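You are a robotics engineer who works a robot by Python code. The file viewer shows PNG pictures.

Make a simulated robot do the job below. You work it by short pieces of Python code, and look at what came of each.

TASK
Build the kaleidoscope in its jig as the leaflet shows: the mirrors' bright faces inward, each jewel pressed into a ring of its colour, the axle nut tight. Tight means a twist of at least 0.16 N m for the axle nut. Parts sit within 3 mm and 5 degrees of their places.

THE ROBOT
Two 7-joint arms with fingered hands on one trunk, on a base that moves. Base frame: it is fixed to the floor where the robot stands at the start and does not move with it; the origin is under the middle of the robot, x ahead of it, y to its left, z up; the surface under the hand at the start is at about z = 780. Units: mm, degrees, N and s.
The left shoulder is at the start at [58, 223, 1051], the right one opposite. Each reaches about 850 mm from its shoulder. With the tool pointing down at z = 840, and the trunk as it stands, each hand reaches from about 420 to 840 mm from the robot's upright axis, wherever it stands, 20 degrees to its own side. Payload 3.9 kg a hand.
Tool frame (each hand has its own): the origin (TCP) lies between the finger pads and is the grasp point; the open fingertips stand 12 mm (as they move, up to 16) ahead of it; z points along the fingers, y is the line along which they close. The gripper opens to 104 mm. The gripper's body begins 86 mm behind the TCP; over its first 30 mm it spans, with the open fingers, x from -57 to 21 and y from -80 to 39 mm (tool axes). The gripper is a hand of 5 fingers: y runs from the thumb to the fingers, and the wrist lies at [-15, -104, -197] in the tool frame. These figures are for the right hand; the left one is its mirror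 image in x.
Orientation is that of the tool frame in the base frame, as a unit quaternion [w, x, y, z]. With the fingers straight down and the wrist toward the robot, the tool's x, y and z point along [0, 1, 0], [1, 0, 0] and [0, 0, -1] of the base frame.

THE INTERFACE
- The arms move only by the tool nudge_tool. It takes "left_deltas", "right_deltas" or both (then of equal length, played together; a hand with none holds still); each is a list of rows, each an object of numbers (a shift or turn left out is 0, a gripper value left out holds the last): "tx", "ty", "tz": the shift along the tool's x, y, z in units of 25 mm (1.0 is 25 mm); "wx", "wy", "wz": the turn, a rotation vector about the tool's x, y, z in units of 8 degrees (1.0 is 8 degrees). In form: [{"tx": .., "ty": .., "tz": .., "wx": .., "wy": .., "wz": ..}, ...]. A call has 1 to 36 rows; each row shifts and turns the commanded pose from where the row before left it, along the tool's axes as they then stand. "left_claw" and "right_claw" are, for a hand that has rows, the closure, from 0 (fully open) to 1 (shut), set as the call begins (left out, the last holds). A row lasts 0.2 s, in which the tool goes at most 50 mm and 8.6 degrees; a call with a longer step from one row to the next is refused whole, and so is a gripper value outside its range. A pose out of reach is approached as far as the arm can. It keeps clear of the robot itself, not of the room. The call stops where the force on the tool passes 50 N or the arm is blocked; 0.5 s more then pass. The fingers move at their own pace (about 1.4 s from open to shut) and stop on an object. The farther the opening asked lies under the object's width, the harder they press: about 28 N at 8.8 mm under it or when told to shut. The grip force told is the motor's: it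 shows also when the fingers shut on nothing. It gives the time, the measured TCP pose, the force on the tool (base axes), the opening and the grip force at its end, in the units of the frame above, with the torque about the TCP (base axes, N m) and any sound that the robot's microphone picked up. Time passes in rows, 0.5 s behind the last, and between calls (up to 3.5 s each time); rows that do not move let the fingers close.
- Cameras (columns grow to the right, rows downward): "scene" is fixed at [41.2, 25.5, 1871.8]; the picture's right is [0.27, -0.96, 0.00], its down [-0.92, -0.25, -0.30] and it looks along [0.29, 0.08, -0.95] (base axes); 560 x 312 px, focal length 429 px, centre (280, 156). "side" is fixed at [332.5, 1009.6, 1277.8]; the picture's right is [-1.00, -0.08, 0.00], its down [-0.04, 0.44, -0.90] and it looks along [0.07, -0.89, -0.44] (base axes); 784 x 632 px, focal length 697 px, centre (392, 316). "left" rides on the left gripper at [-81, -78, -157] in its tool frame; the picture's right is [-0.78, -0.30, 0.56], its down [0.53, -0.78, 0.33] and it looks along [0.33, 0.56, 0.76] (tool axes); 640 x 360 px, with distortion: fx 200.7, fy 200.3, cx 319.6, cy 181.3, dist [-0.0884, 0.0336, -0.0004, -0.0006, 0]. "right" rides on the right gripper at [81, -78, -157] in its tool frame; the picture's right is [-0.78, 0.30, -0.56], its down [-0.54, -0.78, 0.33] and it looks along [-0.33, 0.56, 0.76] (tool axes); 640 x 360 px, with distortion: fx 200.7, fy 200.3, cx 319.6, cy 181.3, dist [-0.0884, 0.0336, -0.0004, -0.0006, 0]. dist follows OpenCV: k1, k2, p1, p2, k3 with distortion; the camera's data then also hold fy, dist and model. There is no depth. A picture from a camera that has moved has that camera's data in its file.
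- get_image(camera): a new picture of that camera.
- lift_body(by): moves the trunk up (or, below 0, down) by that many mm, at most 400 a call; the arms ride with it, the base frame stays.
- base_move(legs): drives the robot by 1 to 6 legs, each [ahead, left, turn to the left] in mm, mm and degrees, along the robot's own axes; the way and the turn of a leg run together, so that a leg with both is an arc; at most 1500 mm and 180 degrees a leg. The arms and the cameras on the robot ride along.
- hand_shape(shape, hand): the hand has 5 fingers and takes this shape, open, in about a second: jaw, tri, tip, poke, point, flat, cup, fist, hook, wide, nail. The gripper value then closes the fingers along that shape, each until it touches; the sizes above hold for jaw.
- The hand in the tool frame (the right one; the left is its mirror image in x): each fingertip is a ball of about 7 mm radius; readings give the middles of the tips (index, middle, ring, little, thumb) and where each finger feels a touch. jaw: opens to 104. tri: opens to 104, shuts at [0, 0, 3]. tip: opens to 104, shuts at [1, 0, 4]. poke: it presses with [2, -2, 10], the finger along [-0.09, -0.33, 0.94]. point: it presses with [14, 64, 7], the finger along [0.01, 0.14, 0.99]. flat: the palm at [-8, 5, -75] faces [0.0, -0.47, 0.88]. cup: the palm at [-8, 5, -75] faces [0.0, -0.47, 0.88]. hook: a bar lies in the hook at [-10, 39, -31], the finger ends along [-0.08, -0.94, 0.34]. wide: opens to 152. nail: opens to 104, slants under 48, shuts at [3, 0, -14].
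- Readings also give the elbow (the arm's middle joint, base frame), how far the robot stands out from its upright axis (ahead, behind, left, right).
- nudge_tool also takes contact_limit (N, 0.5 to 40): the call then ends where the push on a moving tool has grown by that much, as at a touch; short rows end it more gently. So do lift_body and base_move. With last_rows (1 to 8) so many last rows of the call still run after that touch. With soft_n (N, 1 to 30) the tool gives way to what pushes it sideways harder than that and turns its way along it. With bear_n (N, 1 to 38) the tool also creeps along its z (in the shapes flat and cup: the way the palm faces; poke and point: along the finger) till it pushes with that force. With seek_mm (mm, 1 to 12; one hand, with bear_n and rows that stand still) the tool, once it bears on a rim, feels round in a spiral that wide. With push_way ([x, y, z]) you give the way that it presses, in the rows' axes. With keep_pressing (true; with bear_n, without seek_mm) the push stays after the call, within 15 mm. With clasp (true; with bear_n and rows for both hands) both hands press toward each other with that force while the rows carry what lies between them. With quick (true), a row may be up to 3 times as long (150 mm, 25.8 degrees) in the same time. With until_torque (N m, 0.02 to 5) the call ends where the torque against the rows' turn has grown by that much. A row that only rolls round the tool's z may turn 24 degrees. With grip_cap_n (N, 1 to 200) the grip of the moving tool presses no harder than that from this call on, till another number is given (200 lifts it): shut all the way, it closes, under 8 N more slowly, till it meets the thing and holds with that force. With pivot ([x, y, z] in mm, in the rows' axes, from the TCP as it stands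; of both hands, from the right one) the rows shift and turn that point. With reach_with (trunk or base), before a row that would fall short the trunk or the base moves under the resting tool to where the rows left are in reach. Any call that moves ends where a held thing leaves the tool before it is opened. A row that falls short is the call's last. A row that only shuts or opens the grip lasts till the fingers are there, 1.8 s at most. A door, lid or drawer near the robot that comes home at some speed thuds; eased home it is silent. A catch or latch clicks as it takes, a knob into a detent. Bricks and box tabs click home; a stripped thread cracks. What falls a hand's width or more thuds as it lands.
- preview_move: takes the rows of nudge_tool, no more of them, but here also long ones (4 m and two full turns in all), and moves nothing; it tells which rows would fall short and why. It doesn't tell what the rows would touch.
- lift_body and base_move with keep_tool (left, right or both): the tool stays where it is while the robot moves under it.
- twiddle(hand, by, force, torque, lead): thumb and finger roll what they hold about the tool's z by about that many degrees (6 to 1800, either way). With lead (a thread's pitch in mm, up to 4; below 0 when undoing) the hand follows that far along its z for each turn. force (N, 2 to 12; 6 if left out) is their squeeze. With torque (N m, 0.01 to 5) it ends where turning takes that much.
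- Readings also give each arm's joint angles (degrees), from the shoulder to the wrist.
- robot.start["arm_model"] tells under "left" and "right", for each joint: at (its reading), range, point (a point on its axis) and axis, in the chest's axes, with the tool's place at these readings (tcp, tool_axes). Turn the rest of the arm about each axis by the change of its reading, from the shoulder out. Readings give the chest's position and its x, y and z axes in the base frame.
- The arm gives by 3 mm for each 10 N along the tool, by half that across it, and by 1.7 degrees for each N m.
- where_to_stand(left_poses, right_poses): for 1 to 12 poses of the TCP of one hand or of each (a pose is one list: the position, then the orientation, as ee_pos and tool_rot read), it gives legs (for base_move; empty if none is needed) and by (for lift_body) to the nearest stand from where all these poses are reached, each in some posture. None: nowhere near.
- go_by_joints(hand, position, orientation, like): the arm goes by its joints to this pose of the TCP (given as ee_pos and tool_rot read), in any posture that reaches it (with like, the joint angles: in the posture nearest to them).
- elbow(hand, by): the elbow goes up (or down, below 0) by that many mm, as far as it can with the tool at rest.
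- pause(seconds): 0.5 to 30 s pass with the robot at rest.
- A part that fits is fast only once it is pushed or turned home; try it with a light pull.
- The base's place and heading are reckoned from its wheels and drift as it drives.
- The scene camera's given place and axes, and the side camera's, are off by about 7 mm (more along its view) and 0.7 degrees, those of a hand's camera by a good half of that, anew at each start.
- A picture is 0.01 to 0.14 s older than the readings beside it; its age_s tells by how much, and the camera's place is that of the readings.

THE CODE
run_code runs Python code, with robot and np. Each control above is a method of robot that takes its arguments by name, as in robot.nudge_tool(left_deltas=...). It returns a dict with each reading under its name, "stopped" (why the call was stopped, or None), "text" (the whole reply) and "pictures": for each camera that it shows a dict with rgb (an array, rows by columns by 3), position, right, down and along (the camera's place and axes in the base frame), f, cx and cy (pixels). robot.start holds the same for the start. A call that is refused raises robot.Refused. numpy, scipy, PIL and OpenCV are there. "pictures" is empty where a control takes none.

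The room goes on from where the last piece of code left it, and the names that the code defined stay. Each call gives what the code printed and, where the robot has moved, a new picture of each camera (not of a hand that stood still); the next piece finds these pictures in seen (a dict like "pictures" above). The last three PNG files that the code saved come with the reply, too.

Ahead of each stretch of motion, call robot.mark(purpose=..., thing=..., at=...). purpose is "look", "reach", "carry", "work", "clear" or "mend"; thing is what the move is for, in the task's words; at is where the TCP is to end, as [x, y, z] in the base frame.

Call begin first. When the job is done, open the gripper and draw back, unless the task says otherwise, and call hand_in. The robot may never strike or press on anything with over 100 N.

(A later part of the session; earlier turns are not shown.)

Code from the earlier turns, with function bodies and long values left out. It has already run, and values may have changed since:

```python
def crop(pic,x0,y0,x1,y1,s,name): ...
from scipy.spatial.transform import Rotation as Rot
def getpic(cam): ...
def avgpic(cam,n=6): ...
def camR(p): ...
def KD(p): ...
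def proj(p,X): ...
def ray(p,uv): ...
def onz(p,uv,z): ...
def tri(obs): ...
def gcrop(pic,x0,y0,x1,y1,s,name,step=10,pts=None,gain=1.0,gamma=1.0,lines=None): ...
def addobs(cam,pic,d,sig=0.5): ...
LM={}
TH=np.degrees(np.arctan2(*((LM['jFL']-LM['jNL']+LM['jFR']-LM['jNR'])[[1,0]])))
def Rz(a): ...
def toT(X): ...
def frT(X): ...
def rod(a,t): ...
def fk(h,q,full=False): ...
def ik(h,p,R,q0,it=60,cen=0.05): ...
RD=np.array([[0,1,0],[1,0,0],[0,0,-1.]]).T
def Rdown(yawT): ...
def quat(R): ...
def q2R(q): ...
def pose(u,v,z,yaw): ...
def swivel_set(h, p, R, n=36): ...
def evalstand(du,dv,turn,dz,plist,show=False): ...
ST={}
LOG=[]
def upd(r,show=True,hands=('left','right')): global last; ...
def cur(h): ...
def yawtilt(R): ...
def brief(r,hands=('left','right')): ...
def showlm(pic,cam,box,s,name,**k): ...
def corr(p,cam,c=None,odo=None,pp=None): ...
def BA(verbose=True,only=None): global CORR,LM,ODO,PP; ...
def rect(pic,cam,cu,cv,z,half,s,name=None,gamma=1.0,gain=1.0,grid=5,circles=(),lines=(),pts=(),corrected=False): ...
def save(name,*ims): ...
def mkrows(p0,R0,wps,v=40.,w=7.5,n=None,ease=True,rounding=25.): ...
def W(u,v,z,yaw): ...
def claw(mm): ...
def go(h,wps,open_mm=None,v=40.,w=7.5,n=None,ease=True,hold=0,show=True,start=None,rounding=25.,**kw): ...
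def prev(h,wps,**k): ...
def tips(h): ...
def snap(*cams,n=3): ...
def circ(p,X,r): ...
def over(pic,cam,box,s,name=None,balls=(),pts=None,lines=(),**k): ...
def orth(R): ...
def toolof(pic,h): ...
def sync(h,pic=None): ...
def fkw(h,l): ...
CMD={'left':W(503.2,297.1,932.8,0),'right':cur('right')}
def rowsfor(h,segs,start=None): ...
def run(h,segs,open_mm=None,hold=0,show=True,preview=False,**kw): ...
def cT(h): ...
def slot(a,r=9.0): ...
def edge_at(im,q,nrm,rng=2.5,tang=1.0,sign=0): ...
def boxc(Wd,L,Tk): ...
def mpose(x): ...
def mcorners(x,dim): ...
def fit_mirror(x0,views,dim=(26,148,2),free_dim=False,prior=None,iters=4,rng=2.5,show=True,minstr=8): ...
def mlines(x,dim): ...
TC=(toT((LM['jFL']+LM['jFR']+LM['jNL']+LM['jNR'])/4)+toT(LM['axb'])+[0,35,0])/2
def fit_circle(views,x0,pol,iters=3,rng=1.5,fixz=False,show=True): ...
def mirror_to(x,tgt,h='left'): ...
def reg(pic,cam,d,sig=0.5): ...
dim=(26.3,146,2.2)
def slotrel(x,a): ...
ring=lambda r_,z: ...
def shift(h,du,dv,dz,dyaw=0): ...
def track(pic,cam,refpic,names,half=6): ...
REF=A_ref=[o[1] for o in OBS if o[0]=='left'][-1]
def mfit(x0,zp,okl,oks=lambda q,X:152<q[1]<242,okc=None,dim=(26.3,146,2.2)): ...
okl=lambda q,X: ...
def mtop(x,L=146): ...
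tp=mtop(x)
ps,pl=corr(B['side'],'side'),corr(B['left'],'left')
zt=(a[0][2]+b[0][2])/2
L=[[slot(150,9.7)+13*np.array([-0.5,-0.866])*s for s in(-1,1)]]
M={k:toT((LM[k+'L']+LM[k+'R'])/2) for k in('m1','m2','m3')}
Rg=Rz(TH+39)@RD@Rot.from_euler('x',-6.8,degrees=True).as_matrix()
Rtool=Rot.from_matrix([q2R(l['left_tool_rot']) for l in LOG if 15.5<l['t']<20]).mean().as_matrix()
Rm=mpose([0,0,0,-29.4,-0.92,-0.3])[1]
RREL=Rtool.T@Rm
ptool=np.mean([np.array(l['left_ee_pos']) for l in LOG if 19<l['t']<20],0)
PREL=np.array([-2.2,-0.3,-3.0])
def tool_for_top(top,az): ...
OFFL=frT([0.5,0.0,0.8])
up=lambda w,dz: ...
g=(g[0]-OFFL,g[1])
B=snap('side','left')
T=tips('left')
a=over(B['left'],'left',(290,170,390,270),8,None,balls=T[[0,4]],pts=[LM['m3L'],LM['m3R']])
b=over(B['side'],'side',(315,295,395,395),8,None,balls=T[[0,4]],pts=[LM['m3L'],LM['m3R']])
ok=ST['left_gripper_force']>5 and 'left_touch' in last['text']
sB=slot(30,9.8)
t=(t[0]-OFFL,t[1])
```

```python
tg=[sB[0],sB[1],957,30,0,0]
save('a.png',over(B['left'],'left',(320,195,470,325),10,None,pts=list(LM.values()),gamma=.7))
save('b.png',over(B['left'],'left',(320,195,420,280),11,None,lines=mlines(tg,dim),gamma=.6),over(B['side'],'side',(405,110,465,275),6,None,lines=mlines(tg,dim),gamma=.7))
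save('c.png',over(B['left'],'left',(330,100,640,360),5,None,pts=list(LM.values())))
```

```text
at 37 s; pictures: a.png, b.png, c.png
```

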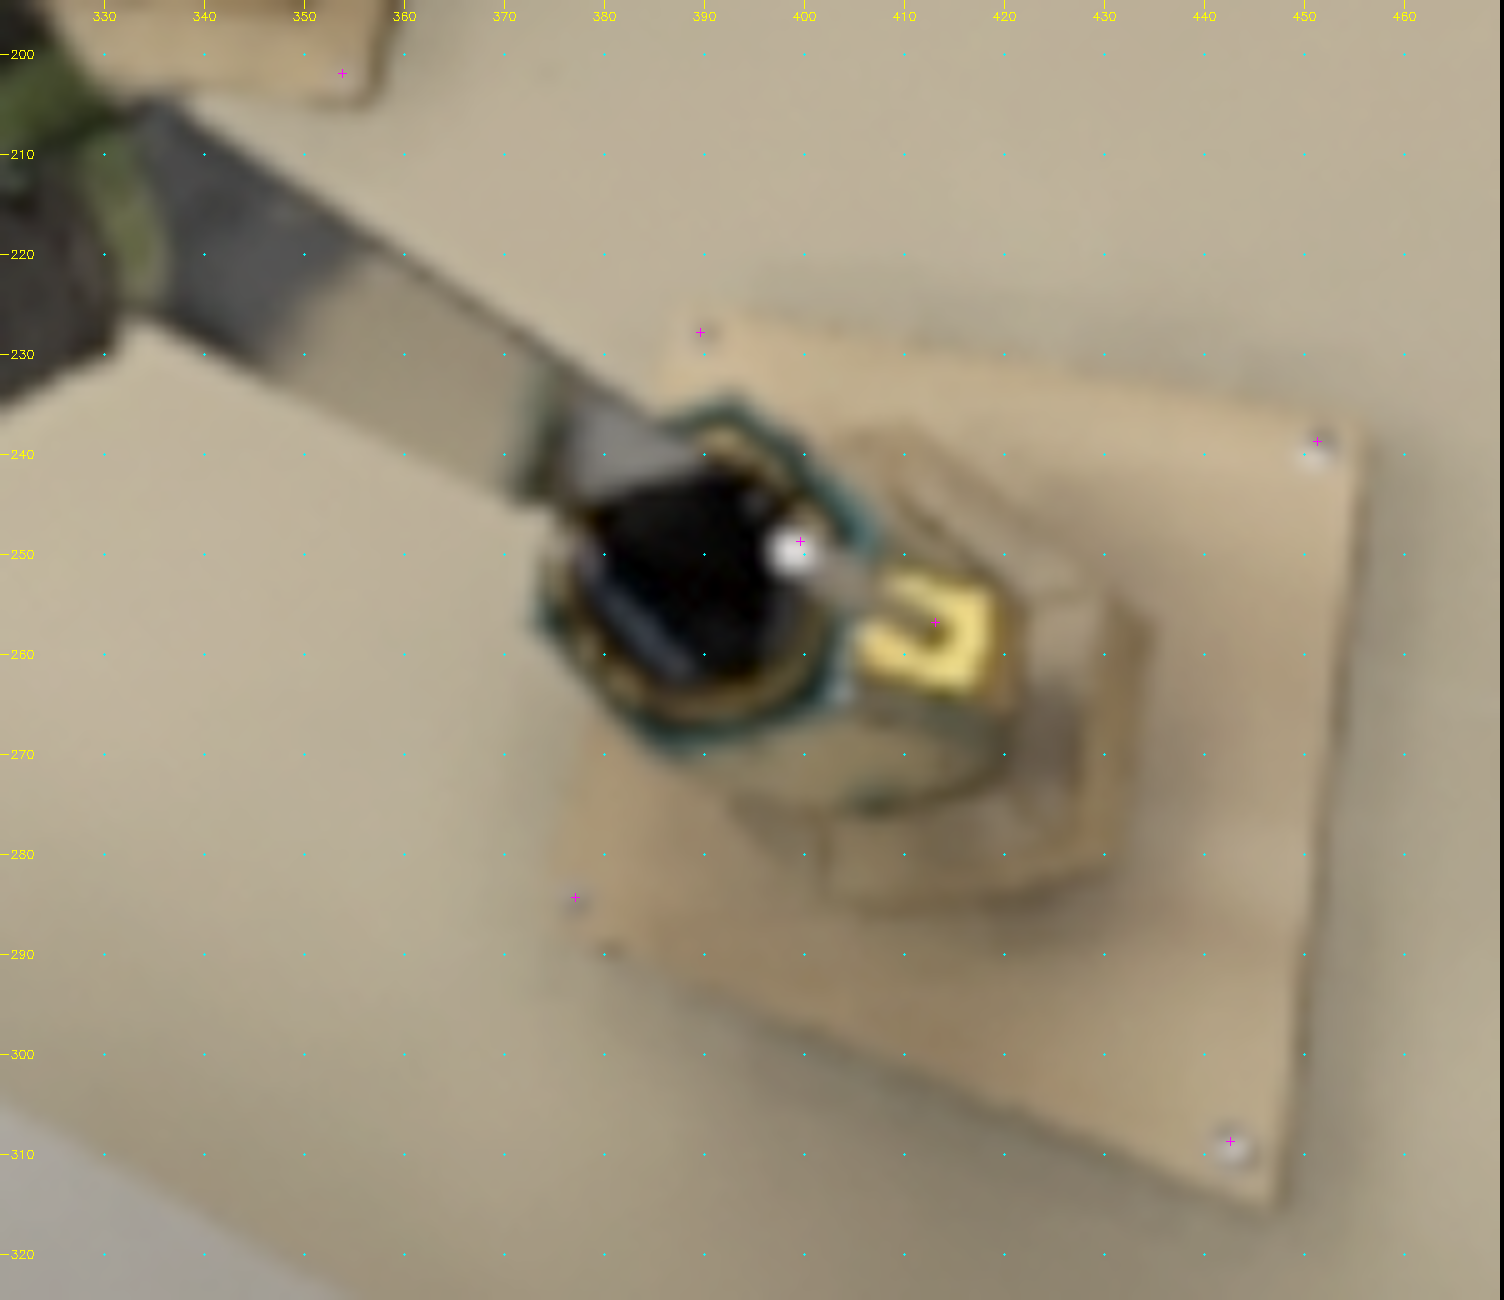

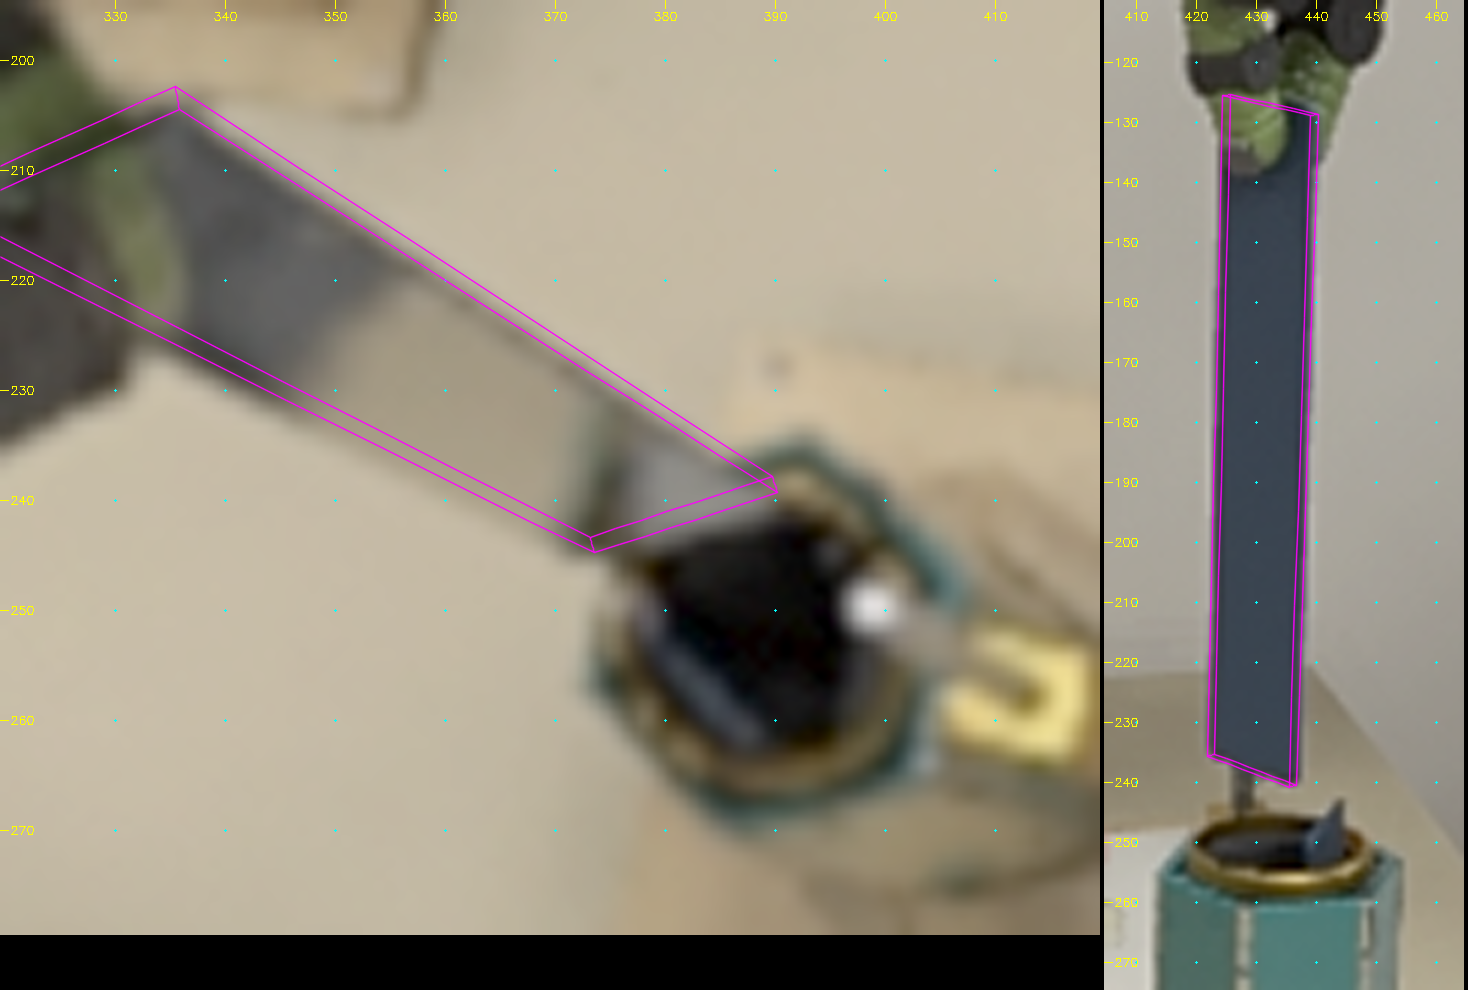

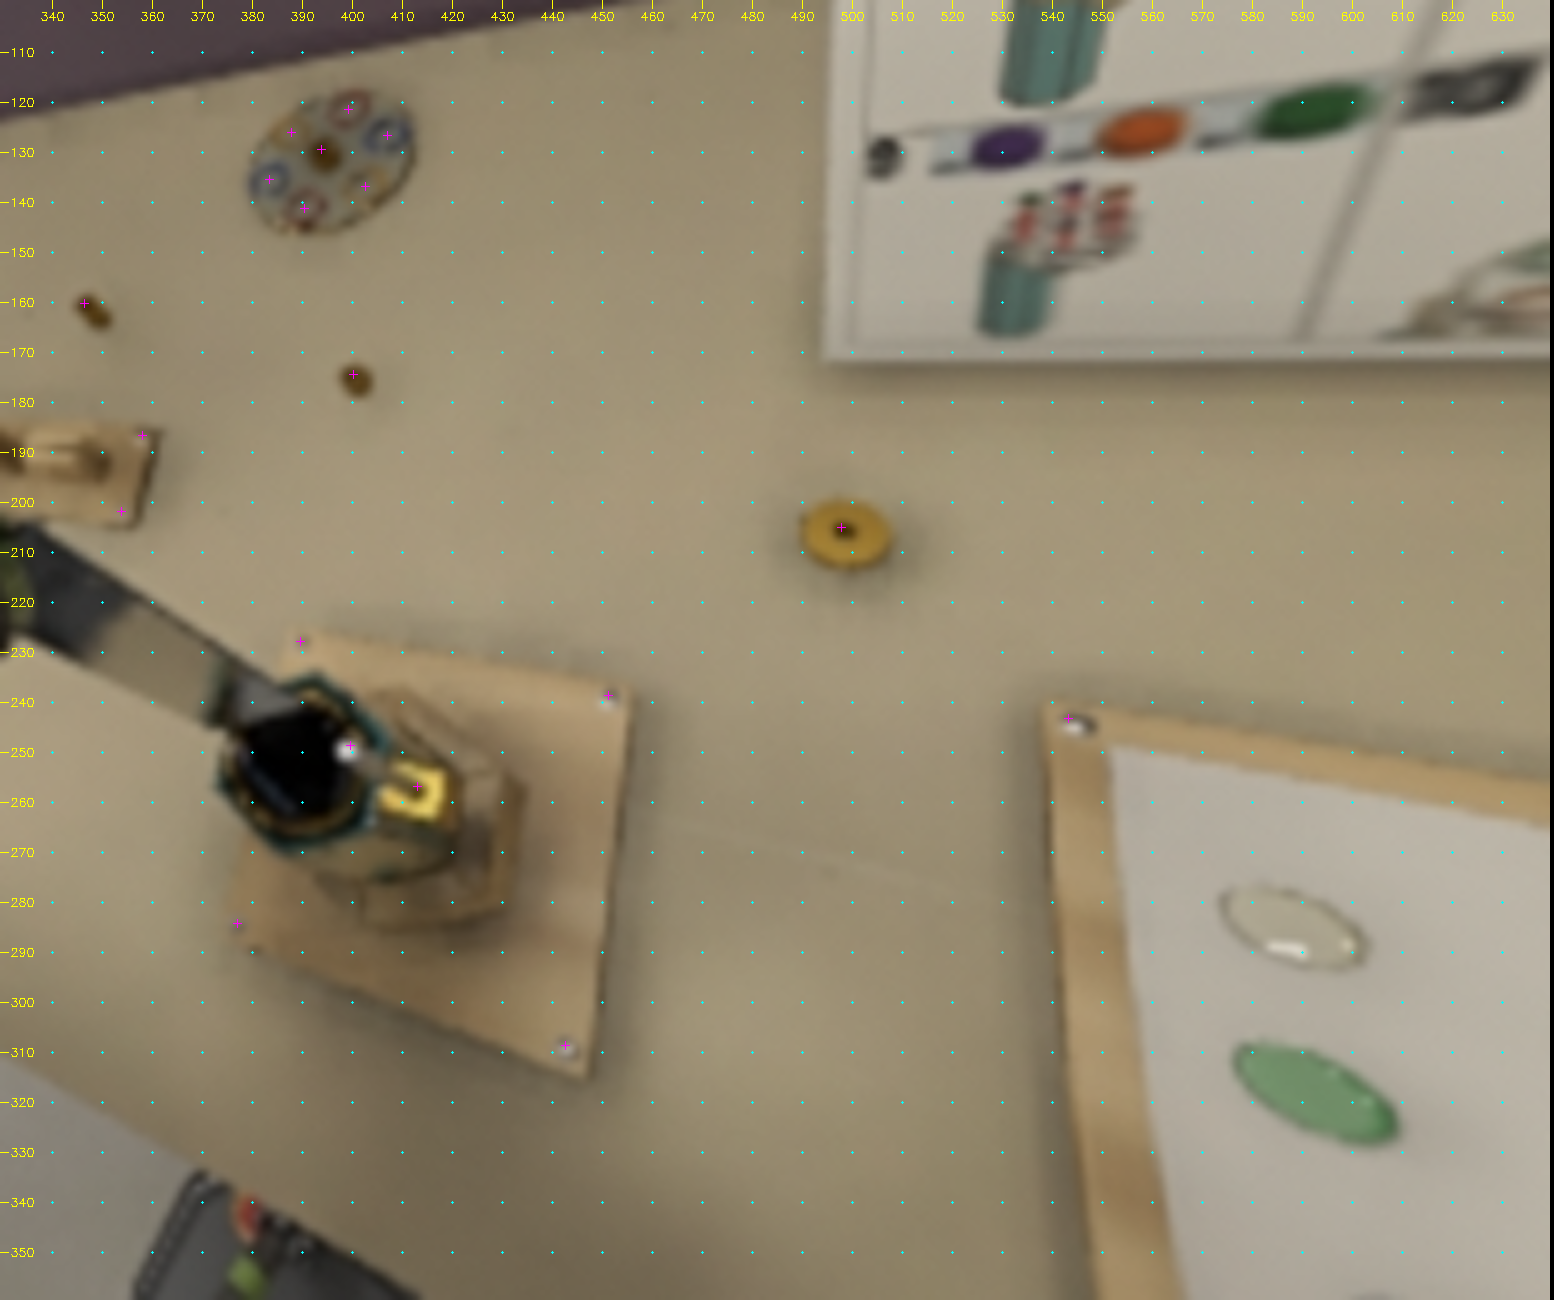

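```python
addobs('left',B['left'],dict(axle=(398.8,249.6),axb=(412.6,257.6),jFL=(390.2,227.9),jFR=(451.3,239.4),jNR=(442.8,309.3),jNL=(377,285),nut=(498.4,205.4),tFL=(545,244.4),ssp=(400.3,174.6),lsp=(346.7,160.3),hub1=(394.2,129.4),d1BR=(407.2,126.6),d1BL=(383.2,135.4),rFR=(357.8,187.2)),0.45)
BA(only=['axle','axb','m1L','m1R','jFL','jFR','jNL','jNR','cap'])
TC=(toT((LM['jFL']+LM['jFR']+LM['jNL']+LM['jNR'])/4)+toT(LM['axb'])+[0,35,0])/2; print(TC)
REF2=B['left']
okl=lambda q,X:(q[0]>338 and X[2]>985) or (X[2]<960 and 378<q[0]<389 and q[1]>240)
x=mfit([sB[0]-1,sB[1]-1,957,30,0,0],957.5,okl,lambda q,X:142<q[1]<238 or (q[1]>=238 and q[0]>431)); slotrel(x,30)
for dd_ in[(26,146,2),(26,146,3),(27,146,2.5)]:
    slotrel(mfit(x,957.5,okl,lambda q,X:142<q[1]<238 or (q[1]>=238 and q[0]>431),dim=dd_),30)
save('a.png',over(B['left'],'left',(325,195,415,275),12,None,lines=mlines(x,dim)+[ring(19.5,935)],gamma=.6,step=5),over(B['side'],'side',(415,215,460,265),12,None,lines=mlines(x,dim)+[ring(19.5,935)],gamma=.6,step=5))
save('b.png',rect(B['left'],'left',TC[0],TC[1],935,30,13,gamma=.5,gain=1.3,circles=[(TC[0],TC[1],19.5)]),rect(B['left'],'left',TC[0],TC[1],943.5,30,13,gamma=.5,gain=1.3,lines=[[slot(150,9.9)+13*np.array([-0.5,-0.866])*s for s in(-1,1)]]))
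```

```text
scene [-0.24  1.19  1.99 -0.03  0.53  0.52] [2.48 2.35 2.48 0.12 0.12 0.13]
side [ 1.38 -0.06 -2.16 -0.2   0.3   0.01] [1.96 1.32 2.28 0.1  0.13 0.12]
left [-1.53  5.27 -0.82 -0.35 -0.17  0.09] [0.86 0.87 1.   0.12 0.12 0.12]
right [ 1.45  2.23 -5.95  0.3  -0.15 -0.01] [1.58 1.54 1.53 0.16 0.16 0.14]
odo [ 0.63  0.44 -0.05]
axle [363.8   -9.14 995.34] [0.79 0.83 0.95]
axb [363.86  -9.17 931.12] [0.79 0.83 0.93]
m1L [503.31 368.12 936.27] [0.64 0.88 0.63]
m1R [503.67 341.97 936.17] [0.63 0.91 0.64]
jFL [426.49  88.27 791.08] [0.76 0.83 0.95]
jFR [426.41 -36.82 791.15] [0.93 0.95 0.97]
jNL [300.29  88.29 791.16] [0.88 0.94 0.96]
jNR [300.65 -37.08 791.14] [1.   1.01 0.98]
cap [ 508.84 -421.17  798.43] [1.8  1.89 1.79]
cost 44.32206949864407 [('left', 't1', array([-1.4, -0.2]))]
[363.66  25.75 861.13]
mirror [371.43  30.03 956.56  31.64  -1.28  -0.87] dim [ 26.3 146.    2.2] sd [0.08 0.25 0.23 0.25 0.38 0.35] n [130, 62] rms px 0.22436674066713114
radial 8.87 along -0.17 z 956.6
mirror [371.41  29.96 956.56  32.87  -1.23  -0.77] dim [ 26. 146.   2.] sd [0.09 0.26 0.21 0.26 0.39 0.34] n [130, 62] rms px 0.2226285936200957
radial 8.81 along -0.22 z 956.6
mirror [371.55  30.48 956.93  30.49  -1.    -0.64] dim [ 26. 146.   3.] sd [0.09 0.28 0.26 0.26 0.39 0.37] n [129, 62] rms px 0.21745809212038922
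radial 9.20 along 0.15 z 956.9
mirror [371.47  30.2  956.78  29.31  -1.44  -1.12] dim [ 27.  146.    2.5] sd [0.09 0.28 0.27 0.24 0.38 0.38] n [130, 61] rms px 0.23232762516350483
radial 8.99 along -0.05 z 956.8
at 37 s; pictures: a.png, b.png
```

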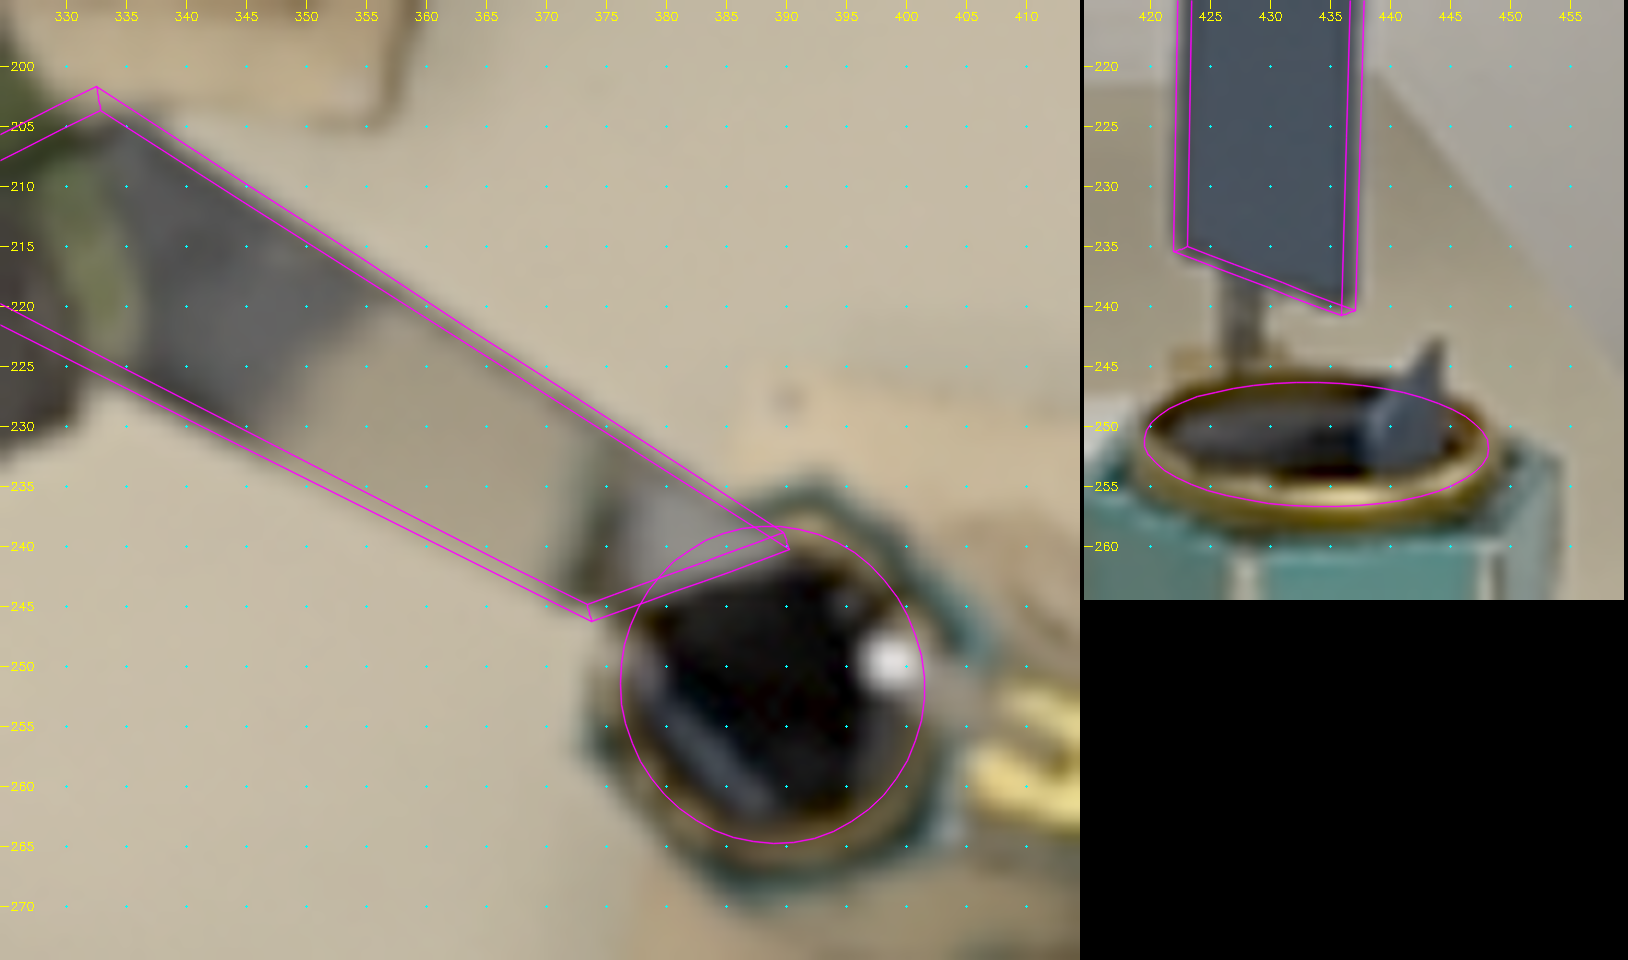

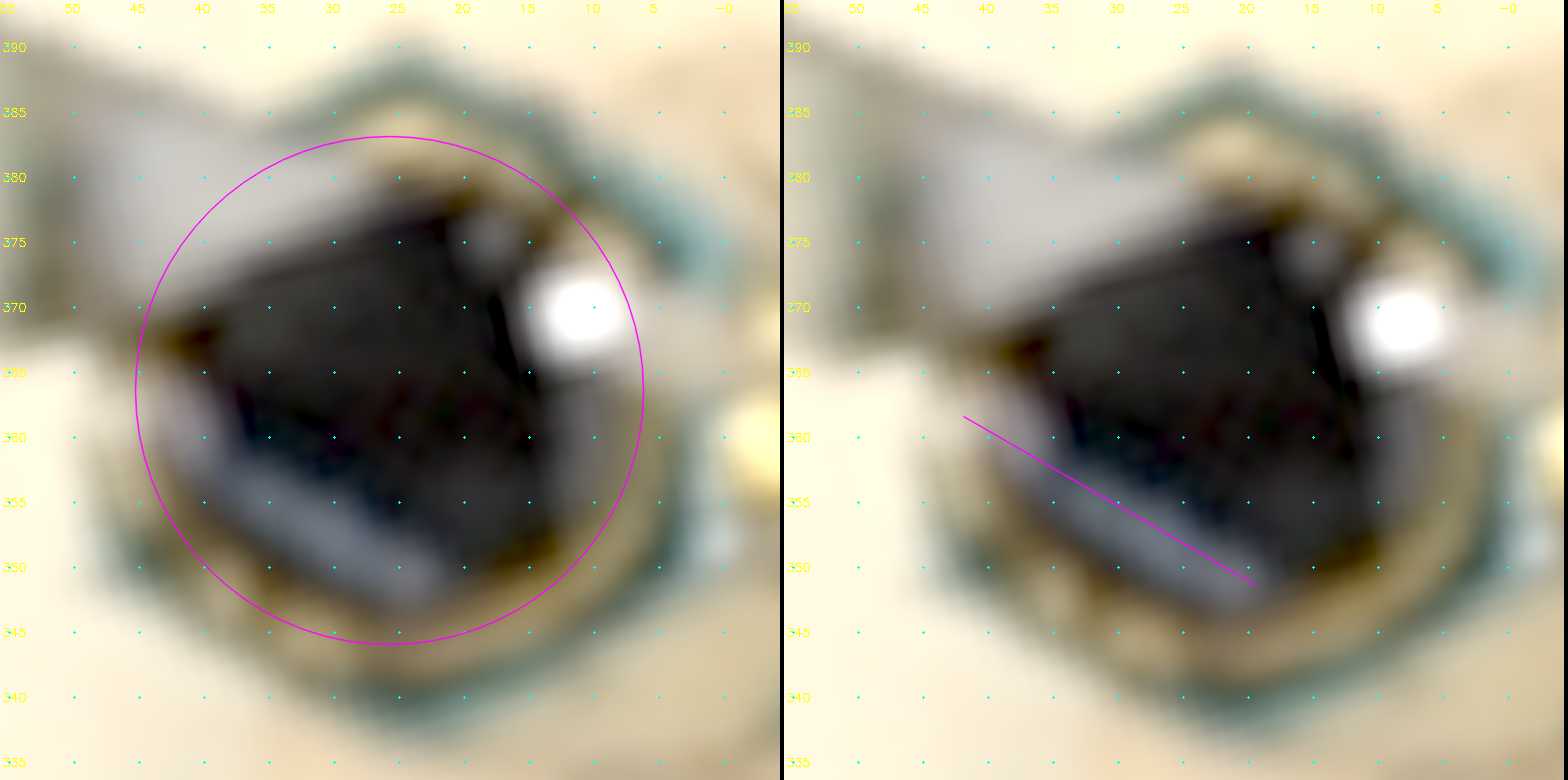

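```python
def handpose(pic,h):
    pc=corr(pic,h,c=np.zeros(6)); return toolof(pc,h)
def mfit2(x0,zp,okl,oks,dim=(26.3,146,2.5),zs=.5,lin=1.0,extra=()):
    ps,pl=corr(B['side'],'side'),corr(B['left'],'left'); pT,RT=handpose(B['left'],'left')
    f=lambda im:255*(im/255)**lin
    views=[(ps,f(B['side']['f32']),oks),(pl,f(B['left']['f32']),okl)]+[(corr(B[c],c),f(B[c]['f32']),o) for c,o in extra]
    def pr(y,d):
        pm,Rm=mpose(y); return [(y[2]-zp)/zs,((pT+RT@np.array([-1.5,-0.3,3.6])-pm)@Rm[:,1])/0.5]
    x,_,_=fit_mirror(x0,views,dim=dim,iters=5,rng=2.5,minstr=4,prior=pr); return x
oks=lambda q,X:142<q[1]<238 or (q[1]>=238 and q[0]>431)
for lin in(1,2.2):
    x=mfit2(x,957,okl,oks,lin=lin,zs=2); slotrel(x,30); slotrel(mtop(x),30)
nB=np.array([0.866,0.5]); tB=np.array([-0.5,0.866])
dd=0.5*nB
robot.mark(purpose='work',thing='mirror',at=list(frT([372,32,954])))
run('left',[([shift('left',dd[0],dd[1],-18.5,-0.8)],dict(n=4))],hold=1)
B=snap('side','left')
d=track(B['left'],'left',REF2,['axb','jFR','jNR','nut','tFL','ssp','hub1']); print(d.keys()); reg(B['left'],'left',d,0.3)
okl=lambda q,X:(q[0]>338 and X[2]>975) or (X[2]<942 and 378<q[0]<388 and q[1]>240)
oks=lambda q,X:158<q[1]<243
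for lin in(1,2.2):
    x=mfit2([372,30.5,938,30,0,0],938.3,okl,oks,lin=lin); slotrel(x,30); slotrel(mtop(x),30)
save('a.png',over(B['left'],'left',(325,195,415,275),12,None,lines=mlines(x,dim)+[ring(19.5,935)],gamma=.6,step=5),over(B['side'],'side',(415,215,460,265),12,None,lines=mlines(x,dim)+[ring(19.5,935)],gamma=.6,step=5))
save('b.png',rect(B['left'],'left',TC[0],TC[1],935,30,13,gamma=.5,gain=1.3,circles=[(TC[0],TC[1],19.5)],lines=[[slot(30,8.6)+13*tB*s for s in(-1,1)]]))
```

```text
mirror [371.5   30.26 956.57  30.93  -0.64  -0.3 ] dim [ 26.3 146.    2.5] sd [0.08 0.25 0.22 0.25 0.28 0.27] n [130, 62] rms px 0.21863722637032637
radial 9.04 along -0.01 z 956.6
radial 10.67 along 0.77 z 1102.6
mirror [371.78  31.21 956.82  32.47  -0.15   0.17] dim [ 26.3 146.    2.5] sd [0.09 0.28 0.23 0.26 0.2  0.19] n [130, 61] rms px 0.243053878027449
radial 9.76 along 0.67 z 956.8
radial 10.16 along 0.25 z 1102.8
t 38.8 stopped: None
  left T [ 371.17   33.62 1081.7 ] yaw 37.1 tilt [6.35 4.67] F [-0.19  0.05 -0.7 ] M [-0.02, -0.06, -0.01] open 1.9 grip 9.7
     q [143.7, 11.7, -113.9, 103.6, 100.0, -100.9, 129.2] elbowT [ 240.  262. 1345.]
  > left_touch: [[-1.0, 0.2, 2.8], -, -, -, [-1.2, -1.5, 2.4]]
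  > left joints allow a turn about the tool's z of: [270.0, -80.0]
   err T [-0.53  0.2   0.94] rot [-0.36  0.03  0.32] rows 5
dict_keys(['axb', 'jFR', 'jNR', 'nut', 'tFL', 'ssp', 'hub1'])
reg [-0.26 -0.01  0.01 -0.07 -0.02  0.01] res 0.6870505196379781
mirror [371.98  30.55 938.27  30.34  -1.86  -1.78] dim [ 26.3 146.    2.5] sd [0.11 0.35 0.5  0.27 0.4  0.38] n [114, 57] rms px 0.3849471462615164
radial 9.60 along 0.00 z 938.3
radial 14.31 along 4.57 z 1084.1
mirror [372.28  31.87 938.34  31.77  -0.94  -0.8 ] dim [ 26.3 146.    2.5] sd [0.12 0.38 0.5  0.28 0.39 0.35] n [112, 55] rms px 0.3455167620492237
radial 10.52 along 0.99 z 938.3
radial 12.86 along 3.10 z 1084.3
at 39 s; pictures: scene, left, side, a.png, b.png
```

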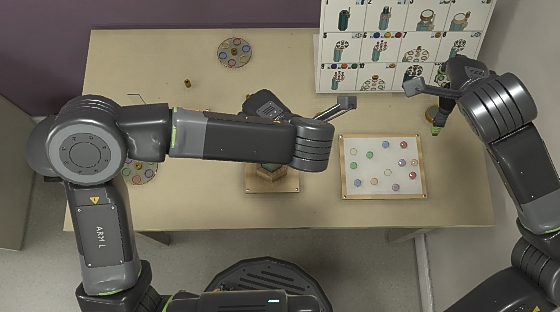

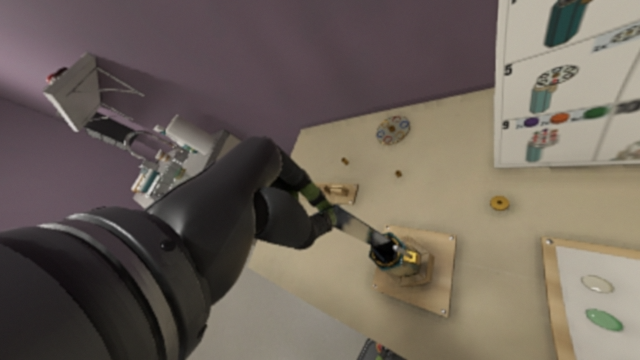

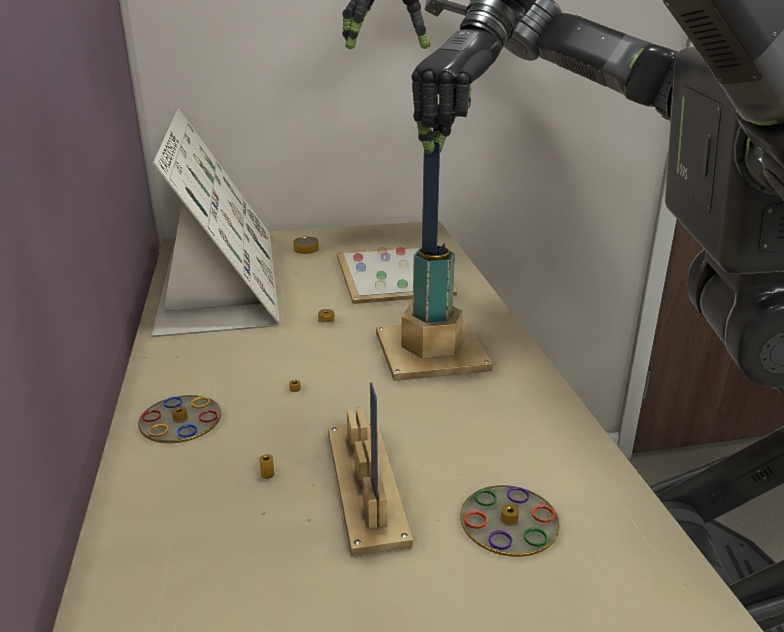

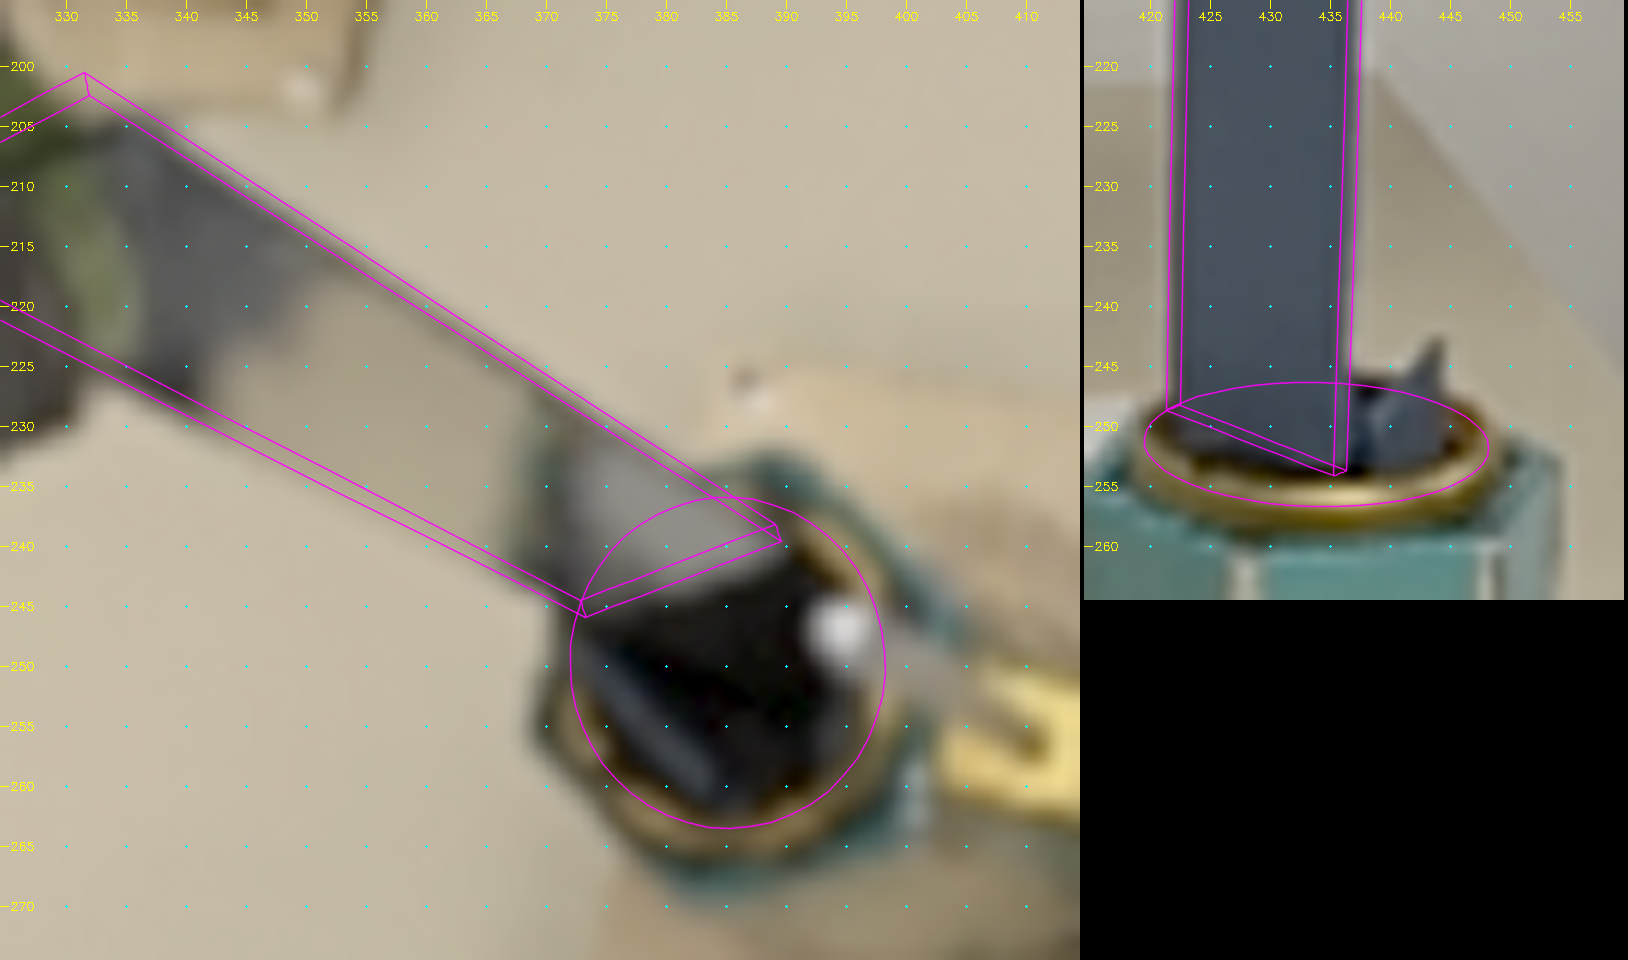

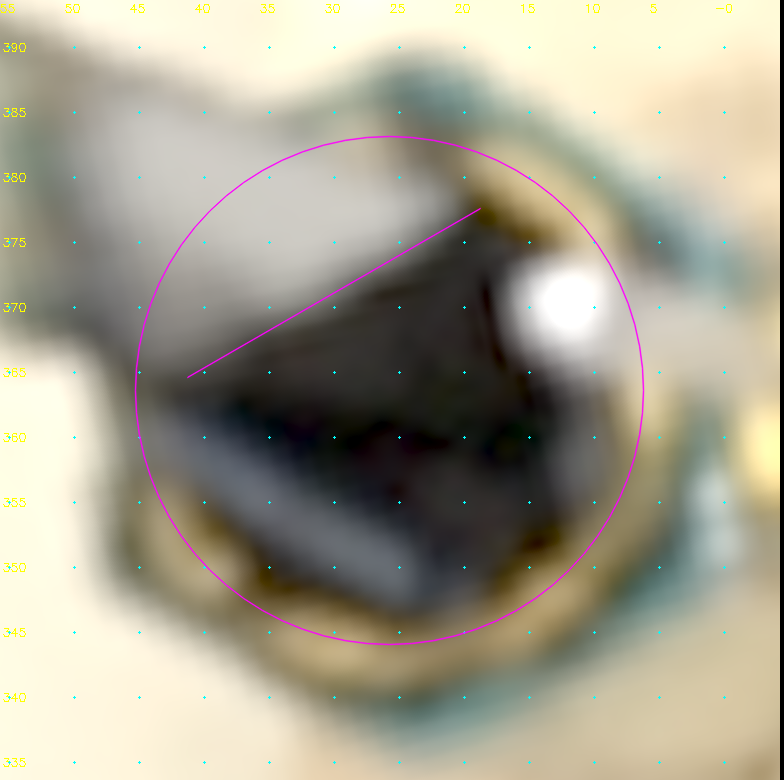

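```python
run('left',[([shift('left',0,0,-2)],dict(n=1)),([shift('left',0,0,-17)],dict(n=11,ease=False))],hold=2,contact_limit=2)
B=snap('side','left')
d=track(B['left'],'left',REF2,['axb','jFR','jNR','nut','tFL','ssp','hub1']); reg(B['left'],'left',d,0.3)
print(toT(handpose(B['left'],'left')[0]))
save('a.png',over(B['left'],'left',(315,195,415,275),11,None,lines=[ring(19.5,935)],gamma=.6,step=5),over(B['side'],'side',(410,140,460,265),7,None,lines=[ring(19.5,935)],gamma=.6,step=5))
```

```text
t 41.7 stopped: None
  left T [ 370.24   33.99 1064.5 ] yaw 37.1 tilt [6.25 4.74] F [ 0.04 -0.22  0.1 ] M [-0.01, 0.0, 0.0] open 1.9 grip 10.0
     q [142.1, 11.5, -114.7, 105.3, 98.8, -99.8, 131.5] elbowT [ 248.  259. 1335.]
  > left_mean force: [0.09, -0.21, -0.4]
  > left_touch: [[-0.7, -1.0, 3.4], -, -, -, [-1.2, -2.3, 3.2]]
  > right_mean force: [0.05, -0.05, -0.01]
  > left joints allow a turn about the tool's z of: [270.0, -80.0]
   err T [-1.47  0.57  0.74] rot [-0.32  0.14  0.33] rows 14
reg [-0.82 -0.15 -0.28  0.08  0.01  0.1 ] res 0.31012840492400073
[ 371.27   32.56 1063.91]
at 42 s; pictures: scene, left, side, a.png
```

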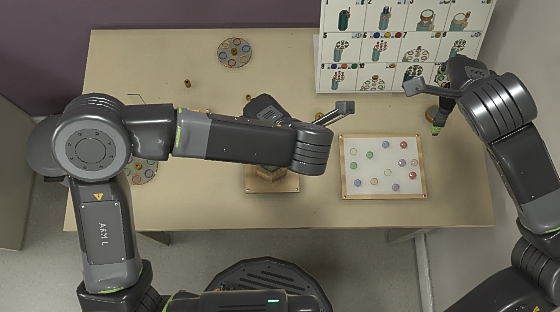

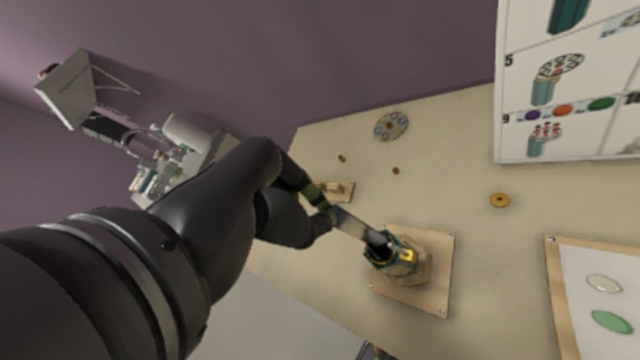

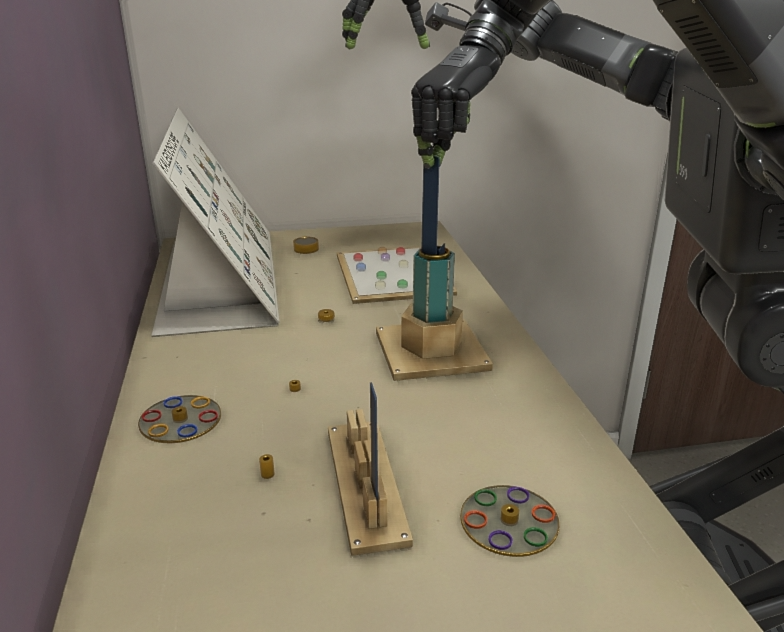

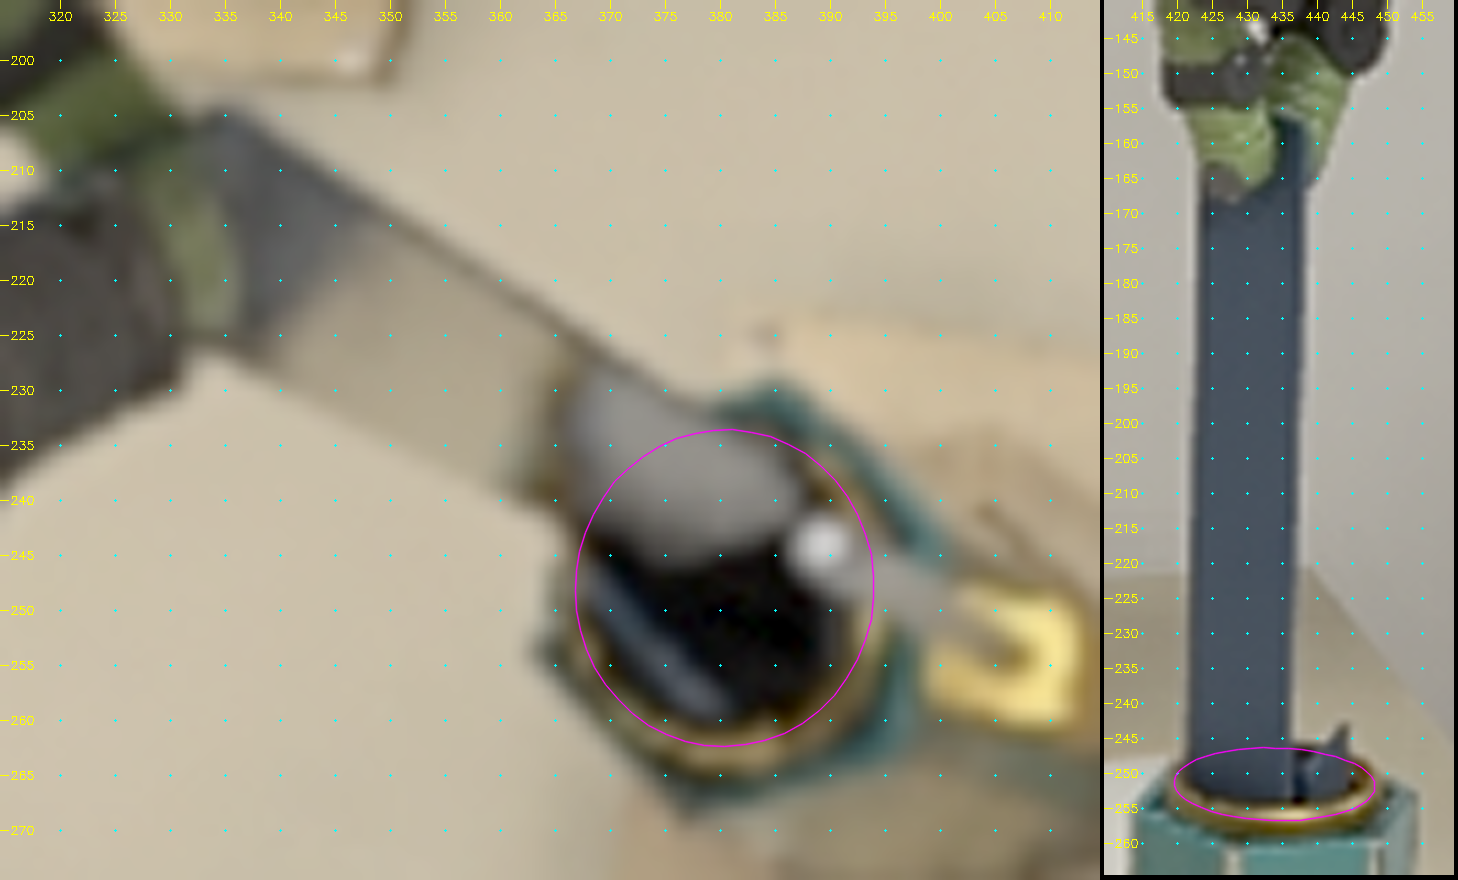

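```python
dz=955-1064.2
segs=[([shift('left',0.3,0,dz+4)],dict(n=21,ease=False)),([shift('left',0.3,0,dz)],dict(n=2,ease=False))]
run('left',segs,preview=True)
run('left',segs,contact_limit=4)
B=snap('side','left')
save('a.png',gcrop(B['left'],300,180,390,260,10,None,gamma=.6),gcrop(B['side'],400,190,480,280,9,None,gamma=.6))
```

```text
23 every row is in reach
t 47.0 stopped: None
  left T [372.2   33.96 954.  ] yaw 37.1 tilt [6.25 4.74] F [-0.85 -0.08 -0.3 ] M [-0.05, -0.01, -0.03] open 1.9 grip 9.9
     q [131.7, 8.2, -121.3, 110.7, 90.3, -93.1, 144.3] elbowT [ 283.  229. 1290.]
  > left_touch: [[-0.7, -0.4, 2.5], -, -, -, [-1.1, -2.6, 2.3]]
  > left joints allow a turn about the tool's z of: [290.0, -60.0]
   err T [ 0.2   0.54 -0.56] rot [-0.32  0.14  0.33] rows 23
at 47 s; pictures: scene, left, side, a.png
```

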